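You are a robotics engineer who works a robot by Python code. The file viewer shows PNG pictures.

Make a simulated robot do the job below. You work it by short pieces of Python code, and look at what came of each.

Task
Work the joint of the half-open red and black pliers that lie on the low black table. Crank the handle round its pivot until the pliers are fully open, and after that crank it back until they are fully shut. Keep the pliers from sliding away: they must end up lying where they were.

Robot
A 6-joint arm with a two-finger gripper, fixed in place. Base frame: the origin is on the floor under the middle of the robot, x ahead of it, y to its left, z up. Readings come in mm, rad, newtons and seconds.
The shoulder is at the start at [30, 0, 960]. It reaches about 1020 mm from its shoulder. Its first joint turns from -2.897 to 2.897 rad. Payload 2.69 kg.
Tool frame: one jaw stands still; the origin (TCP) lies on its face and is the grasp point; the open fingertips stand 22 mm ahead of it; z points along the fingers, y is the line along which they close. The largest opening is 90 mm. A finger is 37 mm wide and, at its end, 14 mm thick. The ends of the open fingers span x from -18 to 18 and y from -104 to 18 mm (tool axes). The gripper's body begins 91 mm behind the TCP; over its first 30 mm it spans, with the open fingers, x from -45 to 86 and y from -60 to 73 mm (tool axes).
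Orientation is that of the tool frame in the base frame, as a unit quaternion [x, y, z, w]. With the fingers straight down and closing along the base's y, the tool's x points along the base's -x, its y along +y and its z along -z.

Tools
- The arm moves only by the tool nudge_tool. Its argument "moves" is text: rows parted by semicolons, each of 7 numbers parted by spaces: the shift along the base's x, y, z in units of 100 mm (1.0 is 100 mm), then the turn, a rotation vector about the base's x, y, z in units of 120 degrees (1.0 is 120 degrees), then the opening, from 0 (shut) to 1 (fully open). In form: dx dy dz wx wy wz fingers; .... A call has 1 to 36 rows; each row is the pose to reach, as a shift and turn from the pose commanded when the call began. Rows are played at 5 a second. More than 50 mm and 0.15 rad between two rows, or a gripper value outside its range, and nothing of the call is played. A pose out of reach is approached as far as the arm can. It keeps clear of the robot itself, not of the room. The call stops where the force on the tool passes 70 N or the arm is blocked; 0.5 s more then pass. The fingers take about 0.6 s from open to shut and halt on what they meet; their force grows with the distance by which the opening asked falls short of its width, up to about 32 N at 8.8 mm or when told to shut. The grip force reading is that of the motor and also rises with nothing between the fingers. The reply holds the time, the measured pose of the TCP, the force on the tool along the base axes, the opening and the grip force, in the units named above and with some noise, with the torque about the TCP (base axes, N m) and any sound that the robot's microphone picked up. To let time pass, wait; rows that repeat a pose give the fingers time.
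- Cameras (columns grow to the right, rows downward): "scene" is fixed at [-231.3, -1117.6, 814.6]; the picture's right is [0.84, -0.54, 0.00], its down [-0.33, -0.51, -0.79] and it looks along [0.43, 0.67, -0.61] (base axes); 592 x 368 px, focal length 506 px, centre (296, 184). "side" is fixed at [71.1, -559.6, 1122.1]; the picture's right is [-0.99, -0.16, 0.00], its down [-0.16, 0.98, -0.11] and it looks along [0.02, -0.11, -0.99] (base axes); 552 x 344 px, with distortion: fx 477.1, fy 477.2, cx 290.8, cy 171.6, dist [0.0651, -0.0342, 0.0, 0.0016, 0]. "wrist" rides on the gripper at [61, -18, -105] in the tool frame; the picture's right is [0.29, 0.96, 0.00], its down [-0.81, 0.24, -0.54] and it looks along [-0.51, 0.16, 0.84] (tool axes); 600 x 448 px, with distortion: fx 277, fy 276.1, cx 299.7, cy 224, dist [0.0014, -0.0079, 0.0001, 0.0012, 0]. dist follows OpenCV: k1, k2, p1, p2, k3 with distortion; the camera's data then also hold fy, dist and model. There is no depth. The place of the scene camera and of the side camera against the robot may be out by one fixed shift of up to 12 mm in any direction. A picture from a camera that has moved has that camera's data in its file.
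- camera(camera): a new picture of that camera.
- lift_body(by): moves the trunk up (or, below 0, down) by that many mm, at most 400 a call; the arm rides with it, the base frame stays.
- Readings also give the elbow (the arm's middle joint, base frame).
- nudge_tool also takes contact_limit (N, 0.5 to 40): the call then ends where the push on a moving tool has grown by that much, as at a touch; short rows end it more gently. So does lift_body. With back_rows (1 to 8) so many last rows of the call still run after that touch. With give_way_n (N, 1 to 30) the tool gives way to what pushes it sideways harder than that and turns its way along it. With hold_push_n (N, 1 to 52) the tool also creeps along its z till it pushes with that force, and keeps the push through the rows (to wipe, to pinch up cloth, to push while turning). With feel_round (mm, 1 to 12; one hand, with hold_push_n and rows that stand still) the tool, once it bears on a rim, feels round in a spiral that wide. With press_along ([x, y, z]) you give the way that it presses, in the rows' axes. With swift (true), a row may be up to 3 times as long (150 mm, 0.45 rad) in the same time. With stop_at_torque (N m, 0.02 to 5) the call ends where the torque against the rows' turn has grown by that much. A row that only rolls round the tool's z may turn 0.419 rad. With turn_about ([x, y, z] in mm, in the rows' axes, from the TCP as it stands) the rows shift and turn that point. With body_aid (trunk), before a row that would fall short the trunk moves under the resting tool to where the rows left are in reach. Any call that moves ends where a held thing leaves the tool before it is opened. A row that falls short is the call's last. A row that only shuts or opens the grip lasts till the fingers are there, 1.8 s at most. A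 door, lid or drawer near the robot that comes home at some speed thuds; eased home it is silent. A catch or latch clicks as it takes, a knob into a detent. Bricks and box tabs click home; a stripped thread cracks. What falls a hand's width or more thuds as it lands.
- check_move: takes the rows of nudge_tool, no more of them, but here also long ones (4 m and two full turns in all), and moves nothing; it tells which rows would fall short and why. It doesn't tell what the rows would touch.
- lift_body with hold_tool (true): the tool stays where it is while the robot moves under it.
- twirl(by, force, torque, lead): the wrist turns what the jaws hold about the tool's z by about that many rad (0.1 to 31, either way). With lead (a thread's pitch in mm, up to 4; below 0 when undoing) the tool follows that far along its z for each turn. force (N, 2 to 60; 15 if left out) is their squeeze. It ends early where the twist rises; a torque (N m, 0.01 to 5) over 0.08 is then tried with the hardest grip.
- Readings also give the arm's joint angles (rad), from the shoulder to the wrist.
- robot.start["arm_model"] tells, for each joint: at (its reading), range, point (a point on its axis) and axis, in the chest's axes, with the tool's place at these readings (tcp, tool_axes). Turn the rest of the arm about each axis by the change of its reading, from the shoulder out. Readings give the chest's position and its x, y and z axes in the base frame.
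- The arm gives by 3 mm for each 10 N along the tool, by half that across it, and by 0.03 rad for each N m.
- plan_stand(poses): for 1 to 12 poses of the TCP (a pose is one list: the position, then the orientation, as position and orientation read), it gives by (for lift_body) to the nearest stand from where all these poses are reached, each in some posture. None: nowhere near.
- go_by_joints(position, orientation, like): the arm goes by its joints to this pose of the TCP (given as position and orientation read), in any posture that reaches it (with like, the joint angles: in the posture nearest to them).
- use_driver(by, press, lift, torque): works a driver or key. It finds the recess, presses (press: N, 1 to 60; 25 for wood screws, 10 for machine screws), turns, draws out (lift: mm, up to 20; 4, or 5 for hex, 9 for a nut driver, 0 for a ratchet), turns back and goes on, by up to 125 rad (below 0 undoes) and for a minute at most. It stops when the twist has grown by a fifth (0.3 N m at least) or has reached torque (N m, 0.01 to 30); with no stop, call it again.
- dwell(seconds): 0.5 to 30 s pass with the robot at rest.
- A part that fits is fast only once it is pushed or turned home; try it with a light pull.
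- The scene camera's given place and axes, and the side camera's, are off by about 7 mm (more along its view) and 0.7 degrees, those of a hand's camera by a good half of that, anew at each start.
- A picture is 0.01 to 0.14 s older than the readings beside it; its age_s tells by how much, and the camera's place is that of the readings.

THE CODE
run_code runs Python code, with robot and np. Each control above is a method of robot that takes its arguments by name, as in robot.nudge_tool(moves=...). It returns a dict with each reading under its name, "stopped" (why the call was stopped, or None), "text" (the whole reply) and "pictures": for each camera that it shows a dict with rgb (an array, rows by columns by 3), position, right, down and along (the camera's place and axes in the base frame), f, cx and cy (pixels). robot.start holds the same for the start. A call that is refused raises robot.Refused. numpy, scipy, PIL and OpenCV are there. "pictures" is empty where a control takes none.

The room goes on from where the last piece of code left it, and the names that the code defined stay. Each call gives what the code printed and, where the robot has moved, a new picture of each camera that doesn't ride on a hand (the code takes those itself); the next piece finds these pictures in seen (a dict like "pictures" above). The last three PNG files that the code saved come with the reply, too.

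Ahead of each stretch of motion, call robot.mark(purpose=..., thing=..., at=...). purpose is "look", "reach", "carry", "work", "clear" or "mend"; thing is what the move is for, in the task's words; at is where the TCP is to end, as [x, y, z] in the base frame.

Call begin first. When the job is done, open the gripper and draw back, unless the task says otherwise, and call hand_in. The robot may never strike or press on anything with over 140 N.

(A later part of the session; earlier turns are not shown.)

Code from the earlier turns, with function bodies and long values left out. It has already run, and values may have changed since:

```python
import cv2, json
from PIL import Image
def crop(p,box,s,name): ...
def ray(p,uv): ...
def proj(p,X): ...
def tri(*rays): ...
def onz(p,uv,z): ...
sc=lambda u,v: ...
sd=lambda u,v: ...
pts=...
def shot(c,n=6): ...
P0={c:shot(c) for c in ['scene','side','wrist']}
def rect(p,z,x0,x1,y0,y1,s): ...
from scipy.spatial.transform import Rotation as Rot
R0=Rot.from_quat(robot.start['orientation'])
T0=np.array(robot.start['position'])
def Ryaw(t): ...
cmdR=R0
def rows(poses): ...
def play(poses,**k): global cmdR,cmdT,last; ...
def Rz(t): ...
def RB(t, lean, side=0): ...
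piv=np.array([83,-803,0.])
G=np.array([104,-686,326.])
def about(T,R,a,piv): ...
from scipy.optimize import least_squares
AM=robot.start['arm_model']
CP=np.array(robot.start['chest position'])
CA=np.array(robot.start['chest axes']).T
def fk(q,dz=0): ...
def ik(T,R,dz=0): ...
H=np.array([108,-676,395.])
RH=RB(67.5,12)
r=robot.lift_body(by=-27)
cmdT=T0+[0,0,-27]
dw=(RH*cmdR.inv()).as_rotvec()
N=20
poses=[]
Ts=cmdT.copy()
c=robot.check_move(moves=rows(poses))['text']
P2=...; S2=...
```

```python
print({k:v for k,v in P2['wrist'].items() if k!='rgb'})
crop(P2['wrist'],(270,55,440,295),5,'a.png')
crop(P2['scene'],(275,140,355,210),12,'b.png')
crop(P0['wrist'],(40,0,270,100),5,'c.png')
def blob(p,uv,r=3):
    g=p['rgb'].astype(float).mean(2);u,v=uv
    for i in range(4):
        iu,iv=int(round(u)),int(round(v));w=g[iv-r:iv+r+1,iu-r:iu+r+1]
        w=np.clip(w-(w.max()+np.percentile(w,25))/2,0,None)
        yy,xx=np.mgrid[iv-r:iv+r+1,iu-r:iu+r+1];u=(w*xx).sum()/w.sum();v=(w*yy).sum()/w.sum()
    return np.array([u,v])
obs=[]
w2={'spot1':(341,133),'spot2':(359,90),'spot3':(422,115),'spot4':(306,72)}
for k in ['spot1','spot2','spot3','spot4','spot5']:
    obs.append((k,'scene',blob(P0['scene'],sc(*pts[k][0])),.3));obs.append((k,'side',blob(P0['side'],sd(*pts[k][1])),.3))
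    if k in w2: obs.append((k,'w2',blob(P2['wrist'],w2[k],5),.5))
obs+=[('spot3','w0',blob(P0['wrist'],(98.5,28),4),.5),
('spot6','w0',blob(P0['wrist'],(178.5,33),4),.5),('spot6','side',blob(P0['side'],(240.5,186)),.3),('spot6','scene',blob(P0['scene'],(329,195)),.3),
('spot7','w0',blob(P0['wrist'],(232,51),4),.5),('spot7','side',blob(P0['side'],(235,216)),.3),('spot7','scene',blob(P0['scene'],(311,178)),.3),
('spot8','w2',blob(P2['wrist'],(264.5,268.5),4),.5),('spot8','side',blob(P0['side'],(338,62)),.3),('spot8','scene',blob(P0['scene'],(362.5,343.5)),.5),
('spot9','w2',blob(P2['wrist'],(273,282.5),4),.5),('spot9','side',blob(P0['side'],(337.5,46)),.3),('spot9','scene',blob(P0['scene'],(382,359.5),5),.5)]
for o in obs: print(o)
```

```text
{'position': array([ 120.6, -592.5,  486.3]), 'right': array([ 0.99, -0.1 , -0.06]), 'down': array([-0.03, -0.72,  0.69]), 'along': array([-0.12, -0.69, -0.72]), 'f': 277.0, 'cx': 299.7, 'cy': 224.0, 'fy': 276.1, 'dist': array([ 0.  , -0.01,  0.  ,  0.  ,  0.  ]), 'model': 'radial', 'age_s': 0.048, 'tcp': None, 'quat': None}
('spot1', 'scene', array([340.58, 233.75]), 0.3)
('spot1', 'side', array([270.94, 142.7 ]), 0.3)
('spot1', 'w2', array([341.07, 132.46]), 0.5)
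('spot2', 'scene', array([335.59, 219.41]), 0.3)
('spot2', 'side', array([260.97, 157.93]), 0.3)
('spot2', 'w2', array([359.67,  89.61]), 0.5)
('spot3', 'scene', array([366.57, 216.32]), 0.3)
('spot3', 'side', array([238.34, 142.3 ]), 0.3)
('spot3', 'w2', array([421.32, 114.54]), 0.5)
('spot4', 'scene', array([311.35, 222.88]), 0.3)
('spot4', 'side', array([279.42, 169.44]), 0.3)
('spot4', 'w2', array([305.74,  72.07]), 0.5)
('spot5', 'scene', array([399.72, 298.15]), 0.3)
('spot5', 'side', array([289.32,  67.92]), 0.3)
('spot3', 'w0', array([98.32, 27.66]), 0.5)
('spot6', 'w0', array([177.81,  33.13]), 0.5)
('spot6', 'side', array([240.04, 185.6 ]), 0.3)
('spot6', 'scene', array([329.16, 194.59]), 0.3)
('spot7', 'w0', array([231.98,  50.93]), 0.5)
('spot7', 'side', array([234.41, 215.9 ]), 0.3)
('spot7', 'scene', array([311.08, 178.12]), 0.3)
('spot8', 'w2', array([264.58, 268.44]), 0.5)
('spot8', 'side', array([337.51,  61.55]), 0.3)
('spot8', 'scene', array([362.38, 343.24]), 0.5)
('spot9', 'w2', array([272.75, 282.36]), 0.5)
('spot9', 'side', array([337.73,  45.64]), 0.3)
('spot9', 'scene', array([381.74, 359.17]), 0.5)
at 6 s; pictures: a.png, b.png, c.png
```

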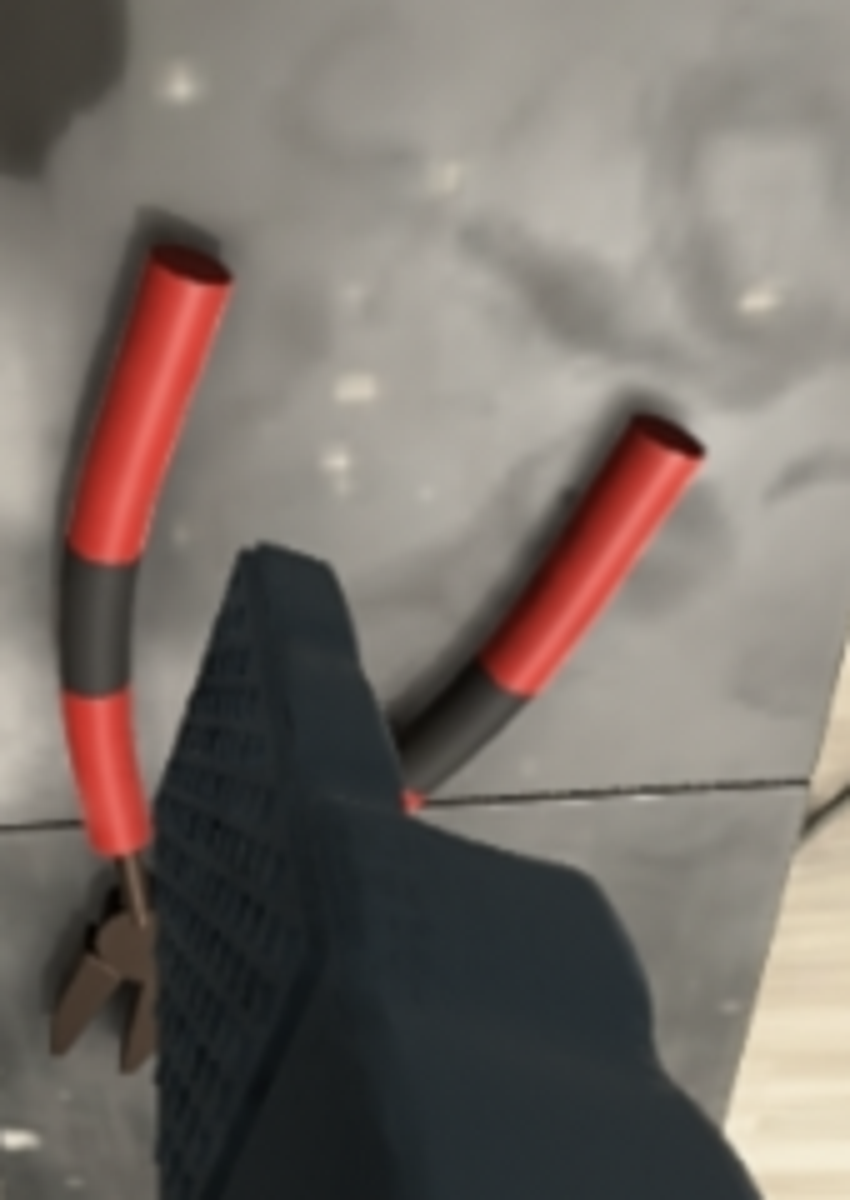

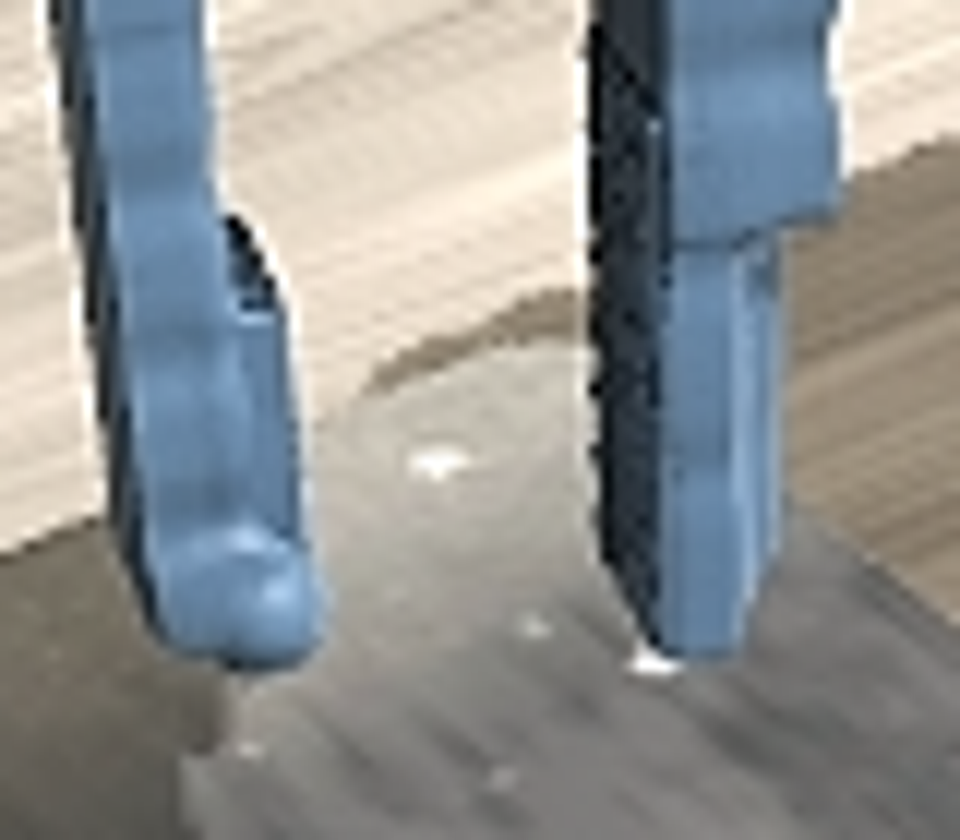

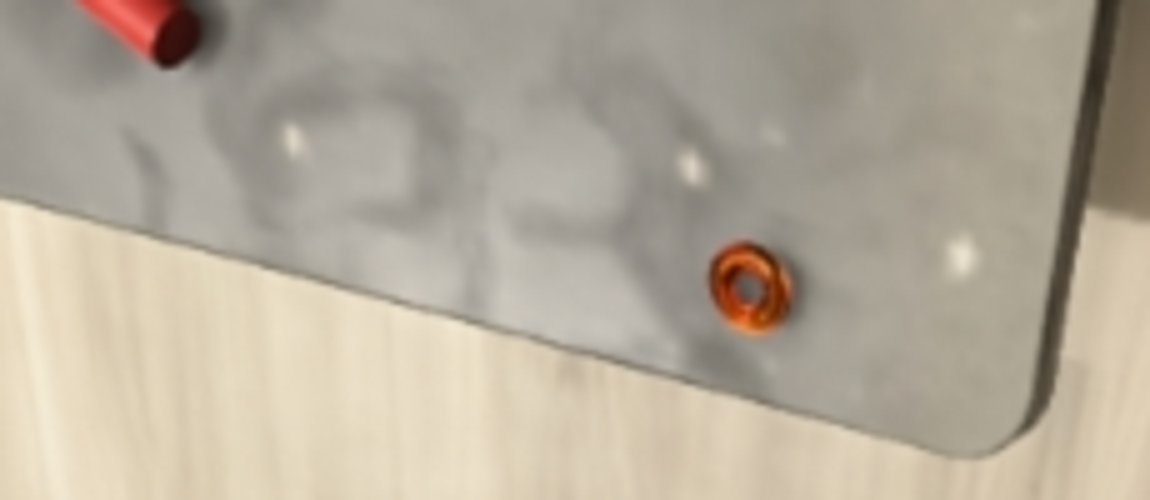

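```python
cz=lambda x0,y0,s:(lambda u,v:np.array([x0+(u+.5)/s-.5,y0+(v+.5)/s-.5]))
wa=cz(270,55,5);sb=cz(275,140,12);s0=cz(260,0,8);wc=cz(40,0,5)
T2=np.array(S2['position']);R2=Rot.from_quat(S2['orientation'])
def adj(p,dt,dr):
    q=dict(p);R=Rot.from_rotvec(dr);q['position']=np.array(p['position'])+dt
    for k in['right','down','along']: q[k]=R.apply(np.array(p[k]))
    return q
obs2=obs+[('Aend','w2',wa(670,437),.6),('Aend','w0',wc(176,37),.6),('Aend','side',np.array(sd(187,622)),.6),
 ('Bend','w2',wa(191,264),.6),('Bend','side',np.array(sd(435,790)),.6),
 ('pivot','scene',np.array(sc(538,637)),.4),('pivot','side',np.array(sd(606,277)),.4),
 ('tip1','scene',np.array(sc(642,825)),.6),('tip1','side',np.array(sd(671,122)),.6),('tip1','w2',wa(128,1070),.8),
 ('tip2','scene',np.array(sc(549,838)),.6),('tip2','side',np.array(sd(726,160)),.6),('tip2','w2',wa(57,1053),.8)]
names=sorted({o[0] for o in obs2})
def cams(x):
    return {'scene':adj(P0['scene'],x[0:3]+x[18:21],x[3:6]),'side':adj(P0['side'],x[6:9]+x[18:21],x[9:12]),
     'w0':adj(P0['wrist'],R0.apply(x[12:15]),R0.apply(x[15:18])),'w2':adj(P2['wrist'],R2.apply(x[12:15]),R2.apply(x[15:18]))}
x0=np.zeros(24+3*len(names));x0[21:24]=[300,16,22]
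C0=cams(x0)
for i,n in enumerate(names):
    o=[o for o in obs2 if o[0]==n][0];x0[24+3*i:27+3*i]=onz(C0[o[1]],o[2],302)
def res(x):
    C=cams(x);X=dict(zip(names,x[24:].reshape(-1,3)));r=[]
    for n,c,uv,s in obs2: r+=list((proj(C[c],X[n])[0]-uv)/s)
    F1=np.array([x[22],0,x[23]]);F2=F1*[-1,1,1]
    for F,T,R,c,uv,s in [(F1,T2,R2,'w2',wa(243,550),1.5),(F2,T2,R2,'w2',wa(155,800),2),(F1,T2,R2,'scene',sb(602,560),.7),(F2,T2,R2,'scene',sb(655,655),.7),(F1,T0,R0,'scene',s0(283,380),.7),(F2,T0,R0,'scene',s0(402,350),.7)]:
        r+=list((proj(C[c],T+R.apply(F))[0]-uv)/s)
    r+=[(X[n][2]-x[21])/.3 for n in names if n.startswith('spot')]
    r+=list(x[0:3]/5)+list(x[3:6]/.009)+list(x[6:9]/5)+list(x[9:12]/.009)+list(x[12:15]/2.5)+list(x[15:18]/.005)+list(x[18:21]/5)+[(x[23]-22)/1.5]
    return np.array(r)
s=least_squares(res,x0,x_scale='jac');xs=s.x;sig=np.sqrt(np.diag(np.linalg.inv(s.jac.T@s.jac)))
print(s.cost,np.abs(s.fun).max());print(np.round(xs[:24],3).tolist());print(sig[:24])
for i,n in enumerate(names): print(n,xs[24+3*i:27+3*i],sig[24+3*i:27+3*i])
C=cams(xs);zt=xs[21]
Image.fromarray(rect(C['w2'],zt+6,30,210,-860,-650,5)).save('a.png')
Image.fromarray(rect(C['side'],zt+6,30,210,-860,-650,5)).save('b.png')
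```

```text
13.254466106785731 1.716062908620031
[2.635, 0.056, -2.055, -0.005, 0.009, -0.006, -0.894, 1.907, 0.674, 0.003, 0.004, 0.007, -4.29, -1.379, -3.435, 0.001, 0.008, 0.008, 1.74, 1.963, -1.381, 288.393, 14.658, 22.965]
[3.69 3.59 3.96 0.   0.   0.   4.25 4.17 3.57 0.01 0.01 0.   0.7  0.77
 1.33 0.   0.   0.   3.51 3.36 3.62 1.68 0.51 1.31]
Aend [ 172.63 -699.75  294.71] [0.68 1.33 2.63]
Bend [ 104.   -668.25  294.25] [0.59 1.66 4.78]
pivot [  83.18 -803.48  299.14] [0.86 1.11 1.84]
spot1 [ 127.11 -691.57  288.37] [0.47 0.67 1.69]
spot2 [ 139.94 -661.82  288.37] [0.43 0.58 1.7 ]
spot3 [ 184.07 -682.84  288.41] [0.52 0.67 1.7 ]
spot4 [ 104.41 -647.37  288.32] [0.41 0.52 1.69]
spot5 [ 117.78 -830.77  288.44] [0.82 1.17 1.7 ]
spot6 [ 167.58 -607.7   288.42] [0.45 0.53 1.7 ]
spot7 [ 167.91 -554.43  288.39] [0.44 0.49 1.7 ]
spot8 [  34.24 -856.79  288.39] [0.9  1.28 1.69]
spot9 [  38.91 -885.92  288.43] [0.96 1.4  1.7 ]
tip1 [  72.9  -845.82  297.81] [0.94 1.29 1.82]
tip2 [  57.56 -838.81  297.69] [0.93 1.27 1.81]
at 6 s; pictures: a.png, b.png
```

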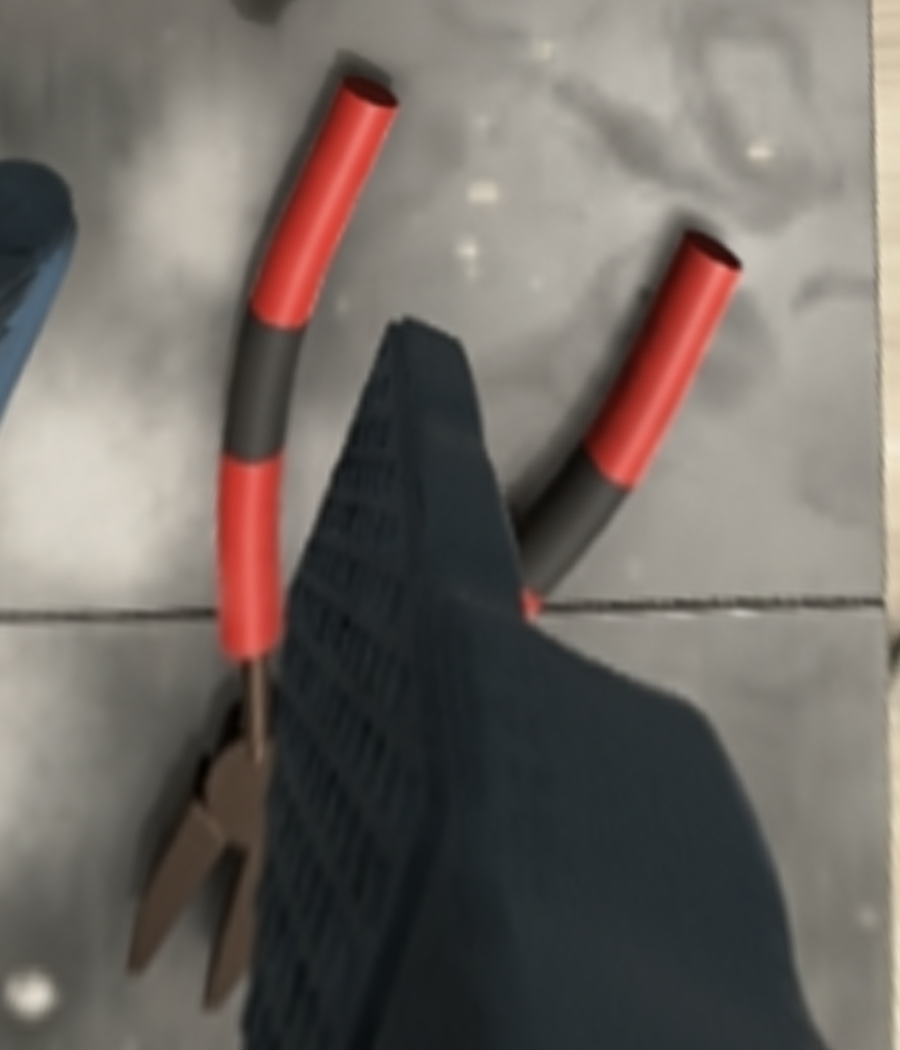

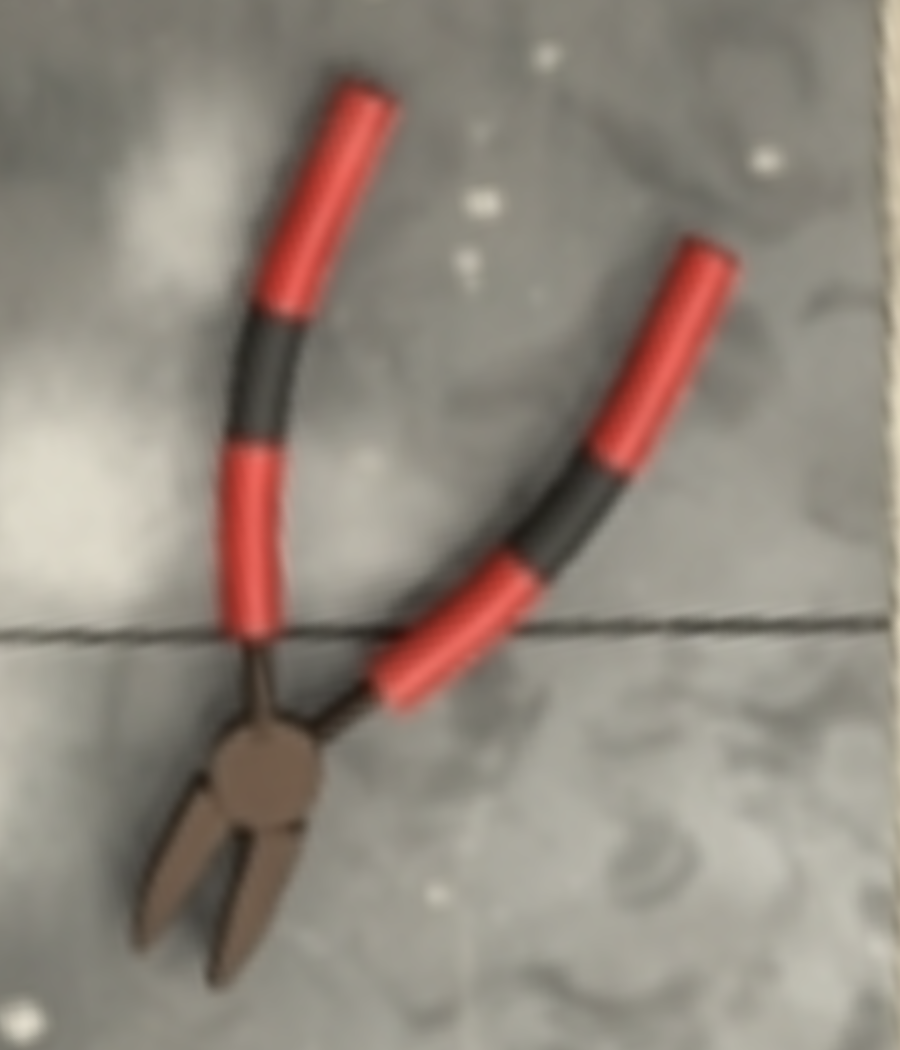

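```python
for q in [(-15,-43,23),(-15,-43,16),(-18,-36,16),(-14.7,0,23),(-14.7,10,23),(0,16,23)]:
    print(q,(proj(C['scene'],T2+R2.apply(q))[0]+.5-[275,140])*12-.5)
piv=np.array([83.2,-803.5,0])
RG=RB(68.5,12);nin=RG.apply([0,1,0])
tipc=np.array([92.7,-693.3,0])+nin*6.5
G=tipc-RG.apply([0,0,23]);G[2]=315.5
print(G,ik(*about(G,RG,-20,piv),-26),ik(*about(G,RG,25,piv),-26))
cmdT=T2.copy()
Gp=G+nin*5+[0,0,17]
print(robot.check_move(moves=rows([(Gp,RG,.35),(G,RG,.35)]+[(*about(G,RG,a,piv),.35) for a in [15,30,40,0,-12,-18,-22]]))['text'])
Ts=cmdT.copy();dw=(RG*cmdR.inv()).as_rotvec();poses=[]
for i in range(1,8):
    u=i/7;s=3*u*u-2*u**3
    poses.append((Ts+(Gp-Ts)*s,Rot.from_rotvec(dw*s)*cmdR,.4-.09*s))
robot.mark(purpose='reach',thing='handle of the red and black pliers',at=[float(v) for v in G])
S3=play(poses)
P3={c:shot(c) for c in ['scene','wrist']}
crop(P3['wrist'],(0,0,600,448),2,'a.png')
crop(P3['scene'],(280,190,410,335),7,'b.png')
```

```text
(-15, -43, 23) [286.7  709.57]
(-15, -43, 16) [284.02 653.95]
(-18, -36, 16) [350.89 658.14]
(-14.7, 0, 23) [659.85 661.17]
(-14.7, 10, 23) [745.77 650.32]
(0, 16, 23) [763.87 587.81]
[ 100.5  -691.23  315.5 ] (array([ 1.36,  1.92,  0.34, -0.24,  0.77,  1.1 ]), np.float64(2.0463630789890885e-12)) (array([ 1.54,  1.73,  0.79,  0.02,  0.41, -0.05]), np.float64(2.2737367544323206e-13))
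every row is in reach
time: 7.9
position: [104.3, -692.4, 331.4]
orientation: [0.821, 0.562, -0.088, 0.058]
ft_force: [-0.2, 0.4, 0.9]
ft_torque: [-0.02, 0.0, 0.01]
width: 28.0
grasp_force: 0.0
joint angles: [1.428, 1.686, 0.0, 0.829, -0.243, 0.452, 0.726]
elbow: [86.8, -394.5, 849.1]
joints allow a turn about the tool's z of: [2.269, -3.665]
trunk travel left (down, up): [-1.0, 539.0]
chest position: [1.7, -2.4, 933.4]
chest axes: [[1.0, 0.0, -0.0009], [0.0, 1.0, 0.0038], [0.0009, -0.0038, 1.0]]
at 8 s; pictures: scene, side, a.png, b.png
```

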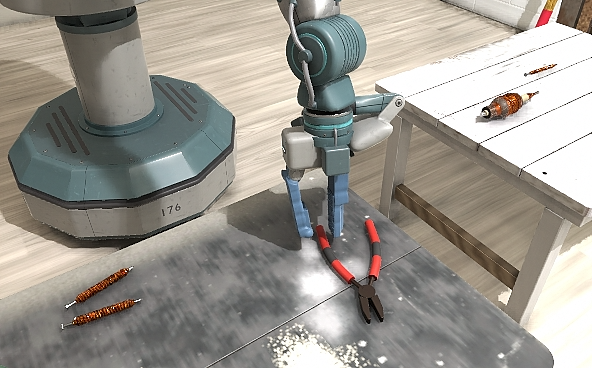

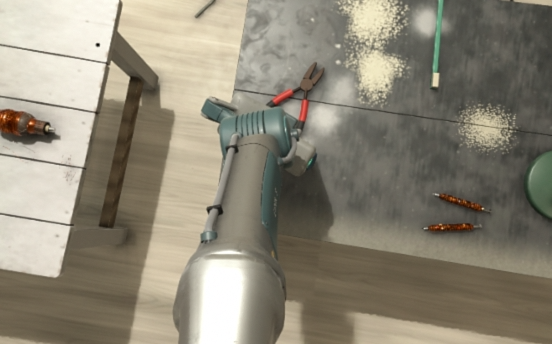

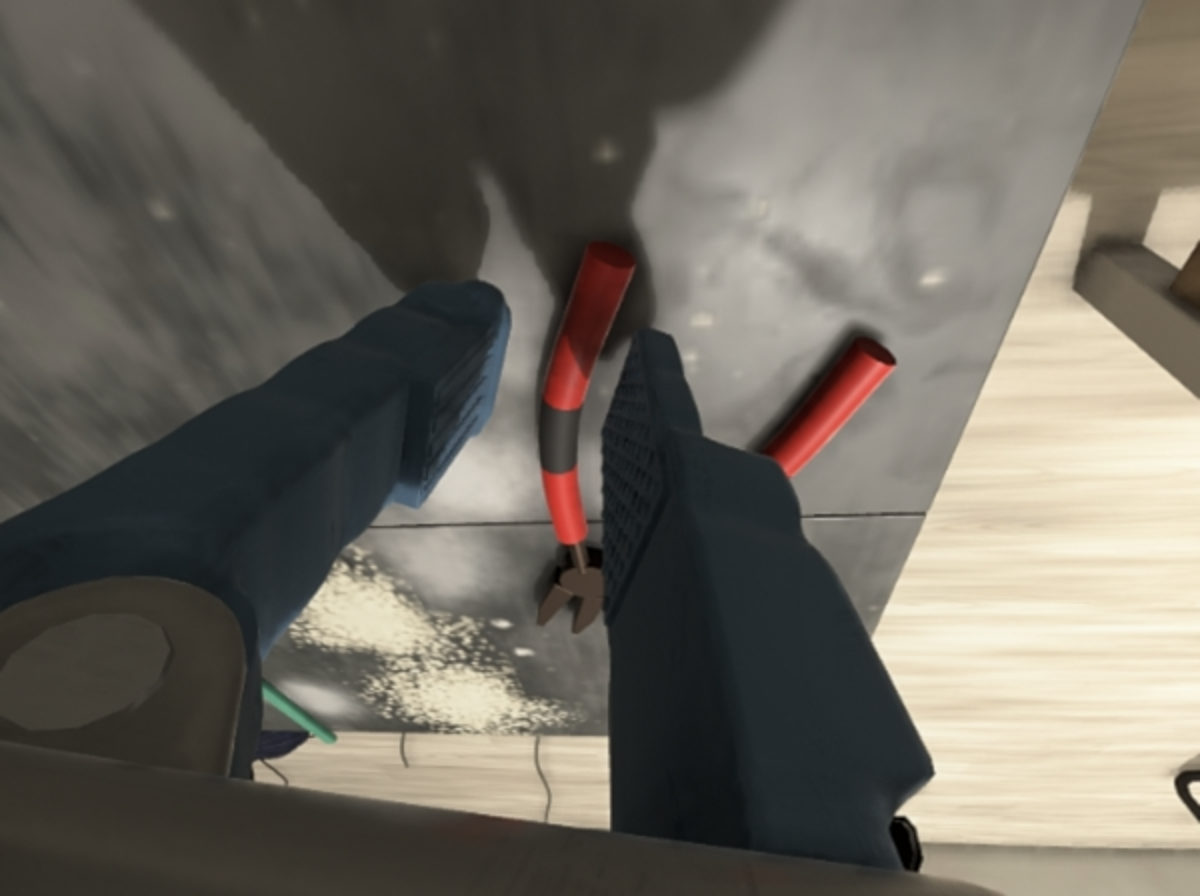

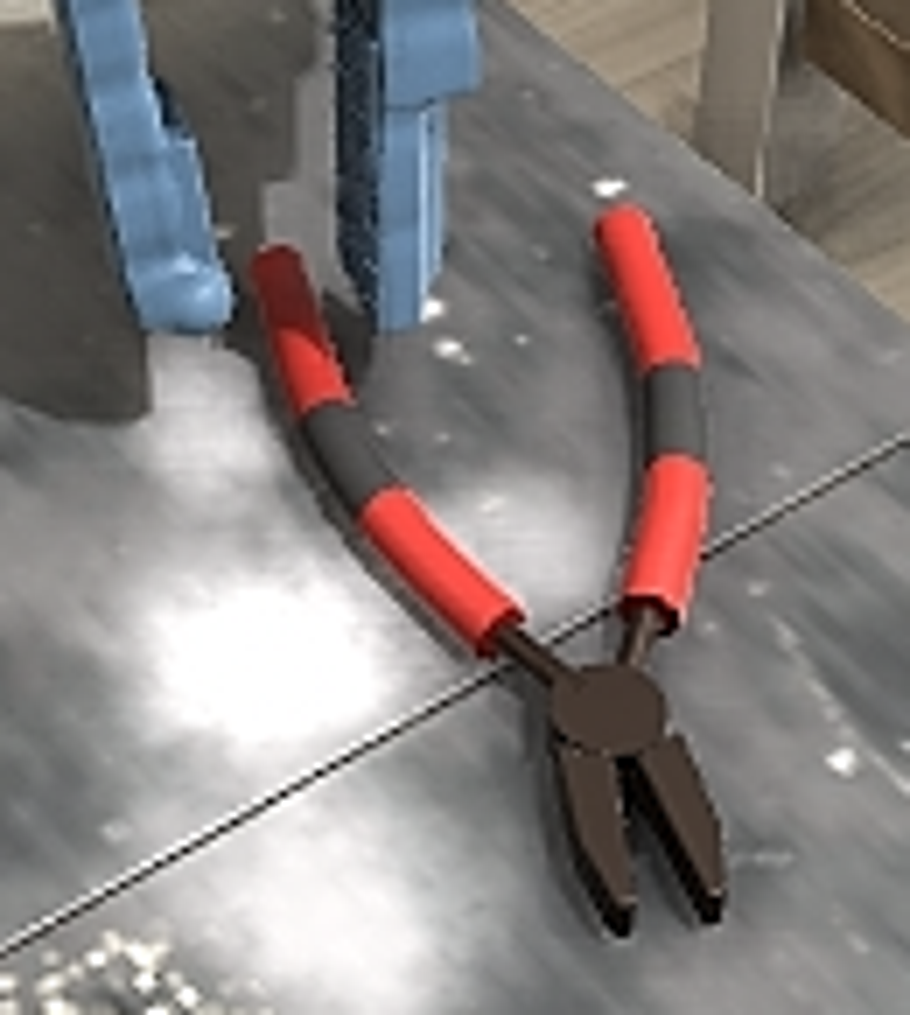

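```python
T3=np.array(S3['position']);R3=Rot.from_quat(S3['orientation'])
w3={'spot1':(351,160),'spot3':(466,139),'spot4':(303,76),'spot8':(250.5,311.5),'spot9':(261,325.5)}
obs2+=[(k,'w3',blob(P3['wrist'],v,6),.6) for k,v in w3.items()]+[('Bend','w3',np.array([305,127]),.6),('Aend','w3',np.array([437.3,175.3]),.6),('tip2','w3',np.array([270,312]),.8),('tip1','w3',np.array([288,316]),.8)]
def cams(x):
    return {'scene':adj(P0['scene'],x[0:3]+x[18:21],x[3:6]),'side':adj(P0['side'],x[6:9]+x[18:21],x[9:12]),
     'w0':adj(P0['wrist'],R0.apply(x[12:15]),R0.apply(x[15:18])),'w2':adj(P2['wrist'],R2.apply(x[12:15]),R2.apply(x[15:18])),'w3':adj(P3['wrist'],R3.apply(x[12:15]),R3.apply(x[15:18]))}
s=least_squares(res,xs,x_scale='jac');xs=s.x;sig=np.sqrt(np.diag(np.linalg.inv(s.jac.T@s.jac)))
print(s.cost,np.abs(s.fun).max());print(np.round(xs[:24],3).tolist());print(sig[:24])
X=dict(zip(names,xs[24:].reshape(-1,3)))
for n in ['Aend','Bend','pivot','tip1','tip2']: print(n,X[n])
C=cams(xs);zt=xs[21]
Image.fromarray(rect(C['w3'],zt+6,60,130,-740,-650,10)).save('a.png')
print(R3.apply([1,0,0]),R3.apply([0,1,0]),(R3*RG.inv()).as_rotvec(degrees=True))
```

```text
32.97527674289963 2.5133752524623674
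[4.649, 0.08, -4.155, -0.0, 0.009, -0.003, -0.774, 2.861, 1.124, 0.001, 0.007, 0.008, -2.385, -3.108, -4.222, -0.005, 0.002, 0.009, 3.875, 2.941, -3.032, 290.82, 14.926, 21.959]
[3.63 3.55 3.88 0.   0.   0.   4.24 4.15 3.54 0.01 0.01 0.   0.5  0.58
 1.31 0.   0.   0.   3.47 3.33 3.53 1.51 0.51 1.28]
Aend [ 172.21 -698.15  297.35]
Bend [ 104.4  -666.38  298.37]
pivot [  83.63 -801.93  301.37]
tip1 [  73.6  -844.28  300.69]
tip2 [  58.21 -837.34  300.56]
[ 0.35  0.91 -0.21] [ 0.93 -0.36 -0.  ] [-0.01  0.23  0.26]
at 8 s; pictures: a.png
```

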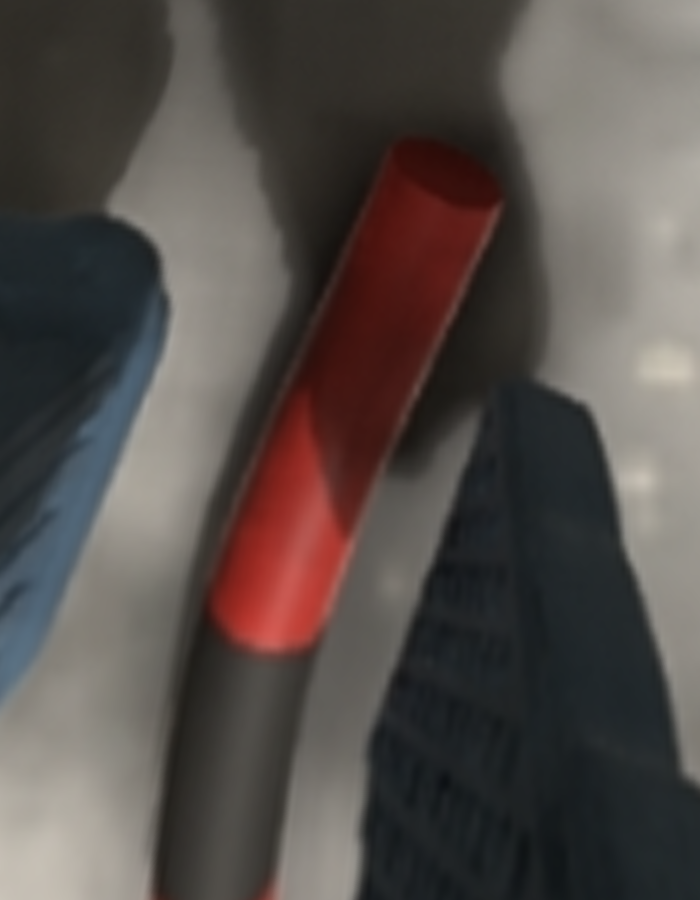

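```python
piv=np.array([83.5,-802.4,0])
RG=RB(66.8,12);nin=RG.apply([0,1,0])
tipc=np.array([99.6,-694.8,0])
G=tipc-RG.apply([0,0,22]);G[2]=315.7
cmdT=(cmdT+T3)/2
Ts=cmdT.copy();dw=(RG*cmdR.inv()).as_rotvec();poses=[]
for s,sx in [(.2,.1),(.45,.3),(.68,.55),(.83,.75),(.93,.9),(1,1)]:
    poses.append((Ts+(G-Ts)*[sx,sx,s],Rot.from_rotvec(dw*s)*cmdR,.31-.09*sx))
robot.mark(purpose='reach',thing='handle of the red and black pliers',at=[float(v) for v in G])
S4=play(poses,contact_limit=4)
P4={c:shot(c,3) for c in ['scene','wrist']}
crop(P4['wrist'],(150,80,500,400),3,'a.png')
crop(P4['scene'],(280,190,410,335),7,'b.png')
print(G)
```

```text
time: 9.4
position: [101.1, -689.7, 315.1]
orientation: [0.83, 0.548, -0.086, 0.057]
ft_force: [1.1, 0.4, 1.6]
ft_torque: [-0.02, -0.06, 0.04]
width: 20.7
grasp_force: 0.2
joint angles: [1.431, 1.733, 0.0, 0.771, -0.236, 0.466, 0.744]
elbow: [85.5, -389.7, 831.1]
joints allow a turn about the tool's z of: [2.269, -3.665]
trunk travel left (down, up): [-1.0, 539.0]
chest position: [1.7, -2.4, 933.4]
chest axes: [[1.0, 0.0, -0.0009], [0.0, 1.0, 0.0037], [0.0009, -0.0037, 1.0]]
[ 101.4 -690.6  315.7]
at 9 s; pictures: scene, side, a.png, b.png
```

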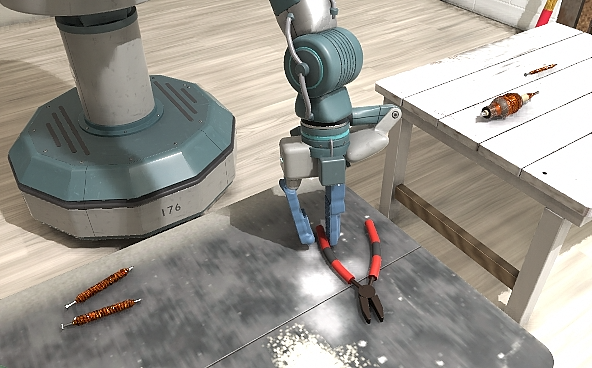

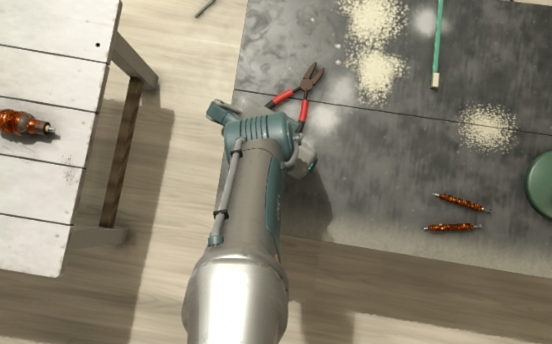

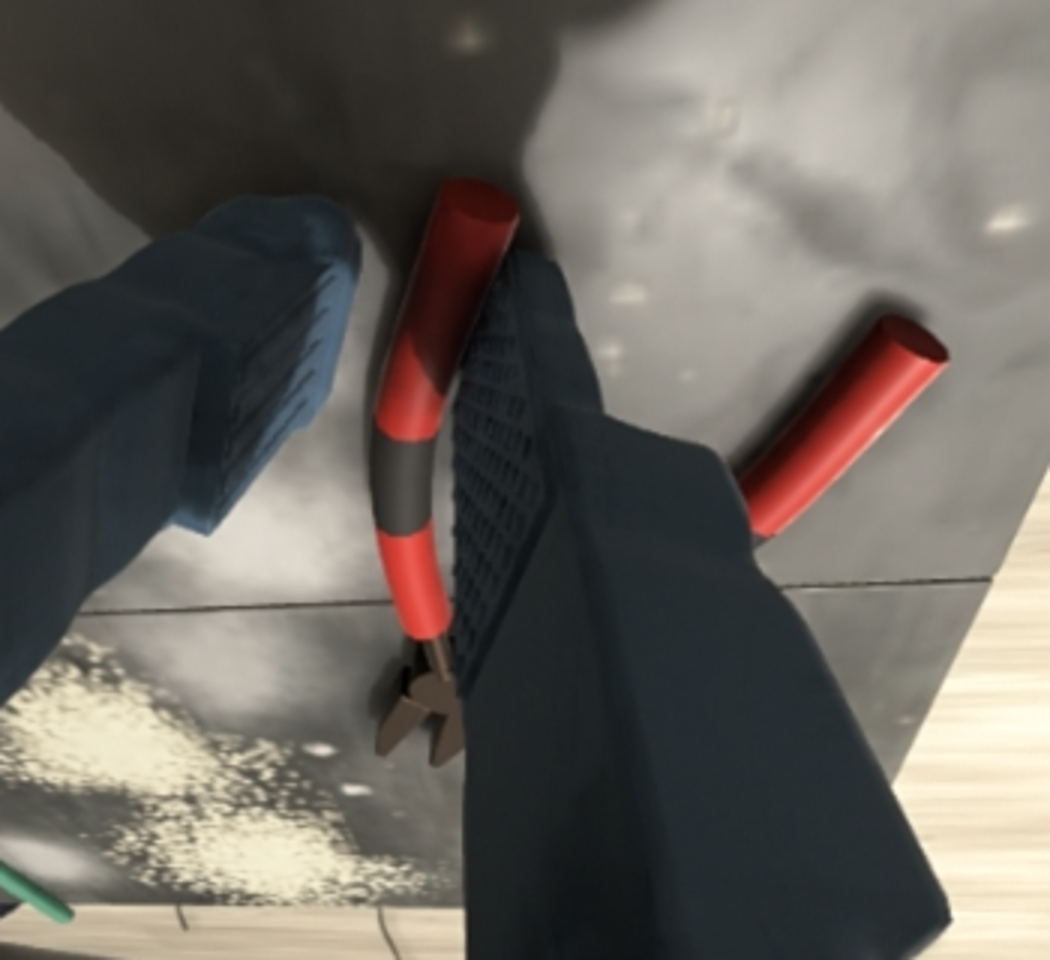

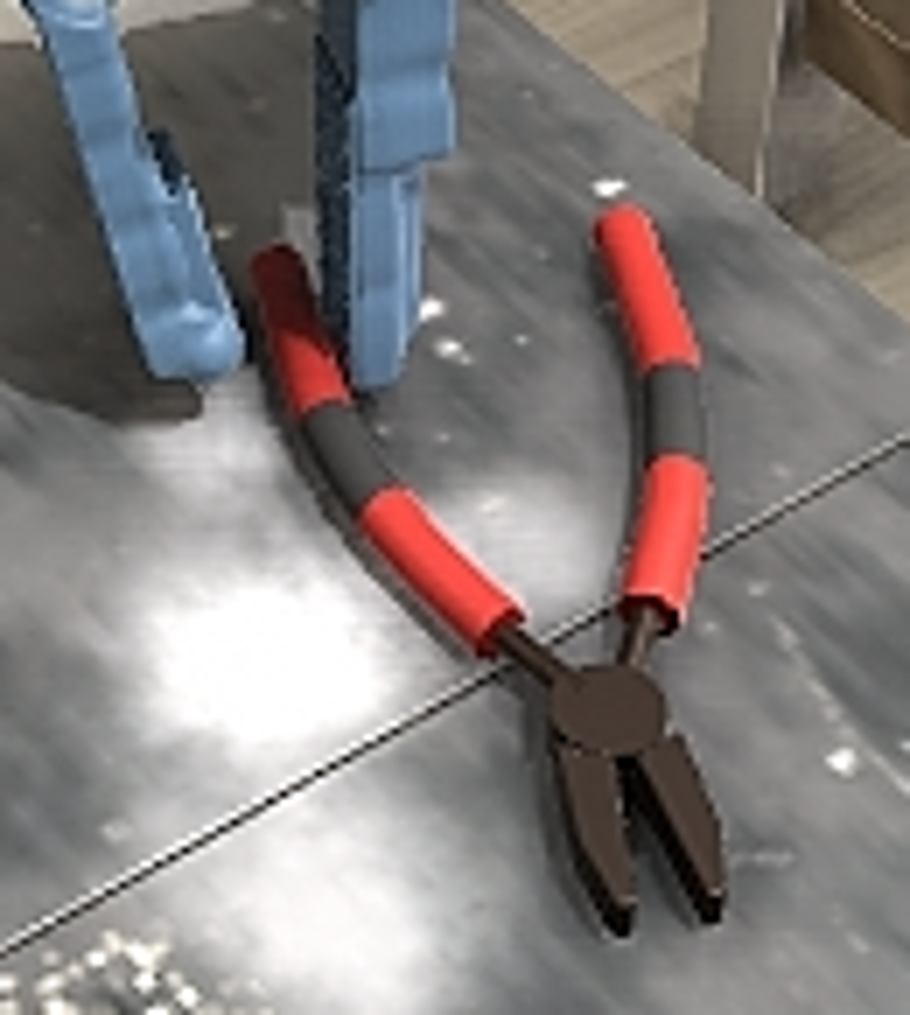

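```python
gq=8/90
S5=play([(G,RG,14.5/90),(G,RG,gq)])
def look(n=3):
    Q={c:shot(c,n) for c in ['scene','wrist','side']}
    crop(Q['wrist'],(150,80,600,400),2,'a.png')
    crop(Q['scene'],(250,190,420,335),6,'b.png')
    return Q
P5=look()
```

```text
time: 10.1
position: [100.7, -689.5, 315.0]
orientation: [0.83, 0.548, -0.086, 0.057]
ft_force: [-0.1, 0.6, 0.3]
mean force: [0.72, 0.25, 0.16]
ft_torque: [0.0, 0.0, 0.02]
width: 7.5
grasp_force: 0.1
joint angles: [1.433, 1.733, 0.0, 0.771, -0.237, 0.466, 0.744]
elbow: [81.0, -389.5, 828.1]
joints allow a turn about the tool's z of: [2.269, -3.665]
trunk travel left (down, up): [-1.0, 539.0]
chest position: [1.7, -2.4, 933.4]
chest axes: [[1.0, 0.0, -0.0009], [0.0, 1.0, 0.0038], [0.0009, -0.0038, 1.0]]
at 10 s; pictures: scene, side, a.png, b.png
```

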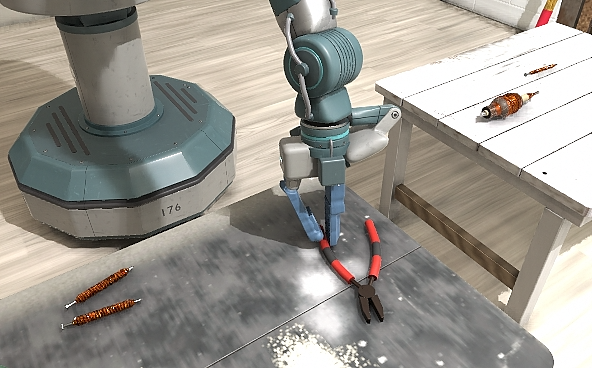

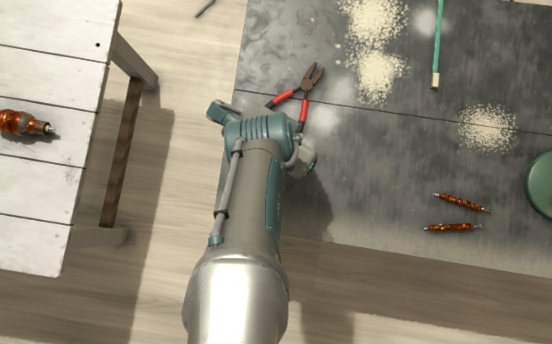

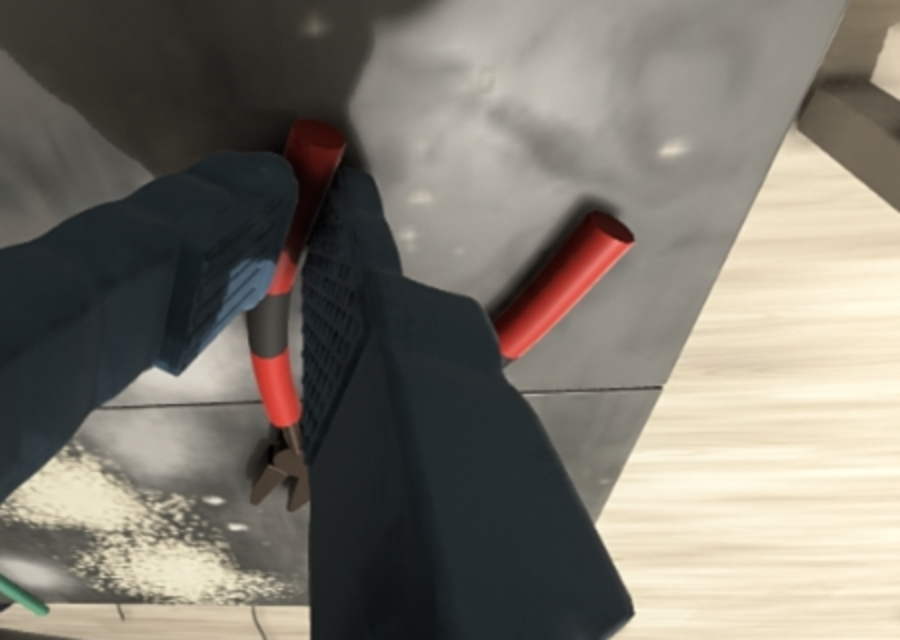

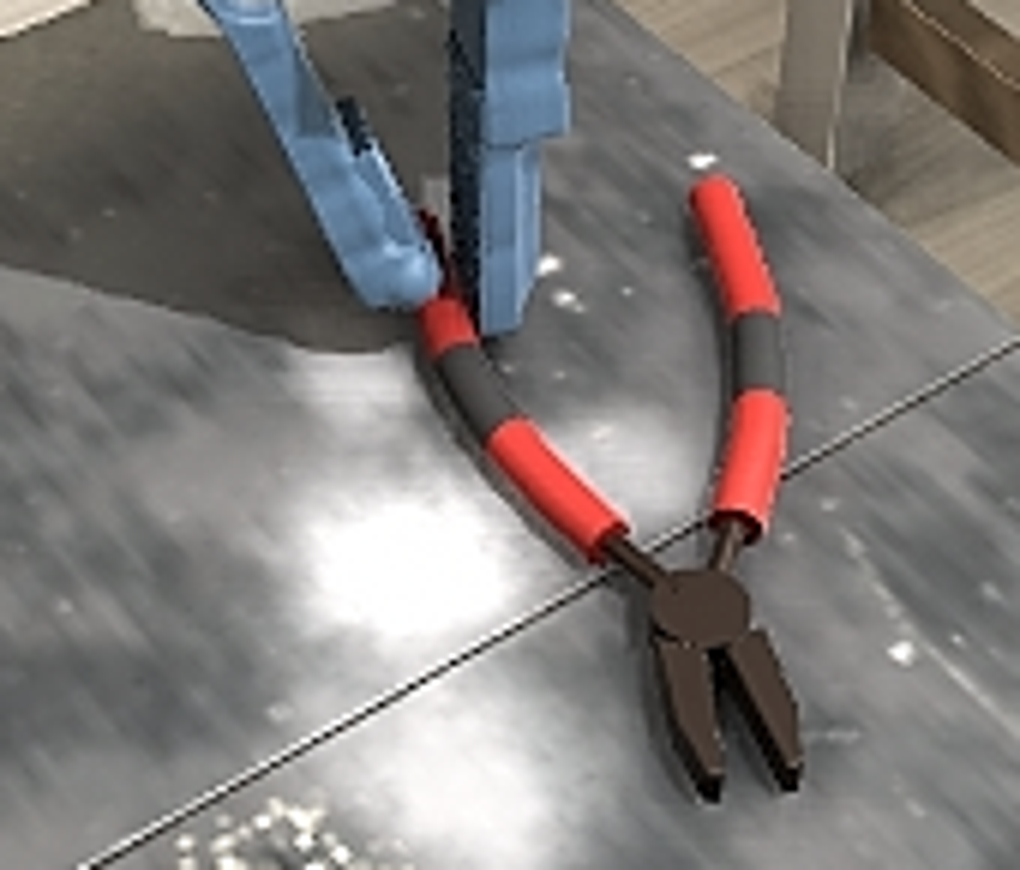

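```python
def fixcam(p,c,R=None):
    if c=='scene': return adj(p,xs[0:3]+xs[18:21],xs[3:6])
    if c=='side': return adj(p,xs[6:9]+xs[18:21],xs[9:12])
    return adj(p,R.apply(xs[12:15]),R.apply(xs[15:18]))
def toolplane(p,S,x,y0=-70,y1=25,z0=-40,z1=35,s=6):
    T=np.array(S['position']);R=Rot.from_quat(S['orientation'])
    Y,Z=np.meshgrid(np.arange(y0,y1,1/s),np.arange(z0,z1,1/s))
    uv=proj(p,T+R.apply(np.stack([np.full(Y.size,x),Y.ravel(),Z.ravel()],1))).astype(np.float32)
    im=cv2.remap(p['rgb'],uv[:,0].reshape(Y.shape),uv[:,1].reshape(Y.shape),cv2.INTER_CUBIC)
    for y in range(y0,y1,10):
        for z in range(z0,z1,10):
            cv2.drawMarker(im,(int((y-y0)*s),int((z-z0)*s)),(255,255,0) if (y and z) else (0,255,0),cv2.MARKER_CROSS,6)
    return im
ims=[toolplane(fixcam(Q['scene'],'scene'),S,-16) for Q,S in [(P2,S2),(P3,S3),(P4,S4),(P5,S5)]]
Image.fromarray(np.vstack([np.hstack(ims[:2]),np.hstack(ims[2:])])).save('a.png')
ims=[toolplane(fixcam(Q['scene'],'scene'),S,-16,-80,40,-140,40,5) for Q,S in [(P2,S2),(P5,S5)]]
Image.fromarray(np.hstack(ims)).save('b.png')
crop(P5['wrist'],(210,120,370,290),6,'c.png')
```

```text
at 10 s; pictures: a.png, b.png, c.png
```

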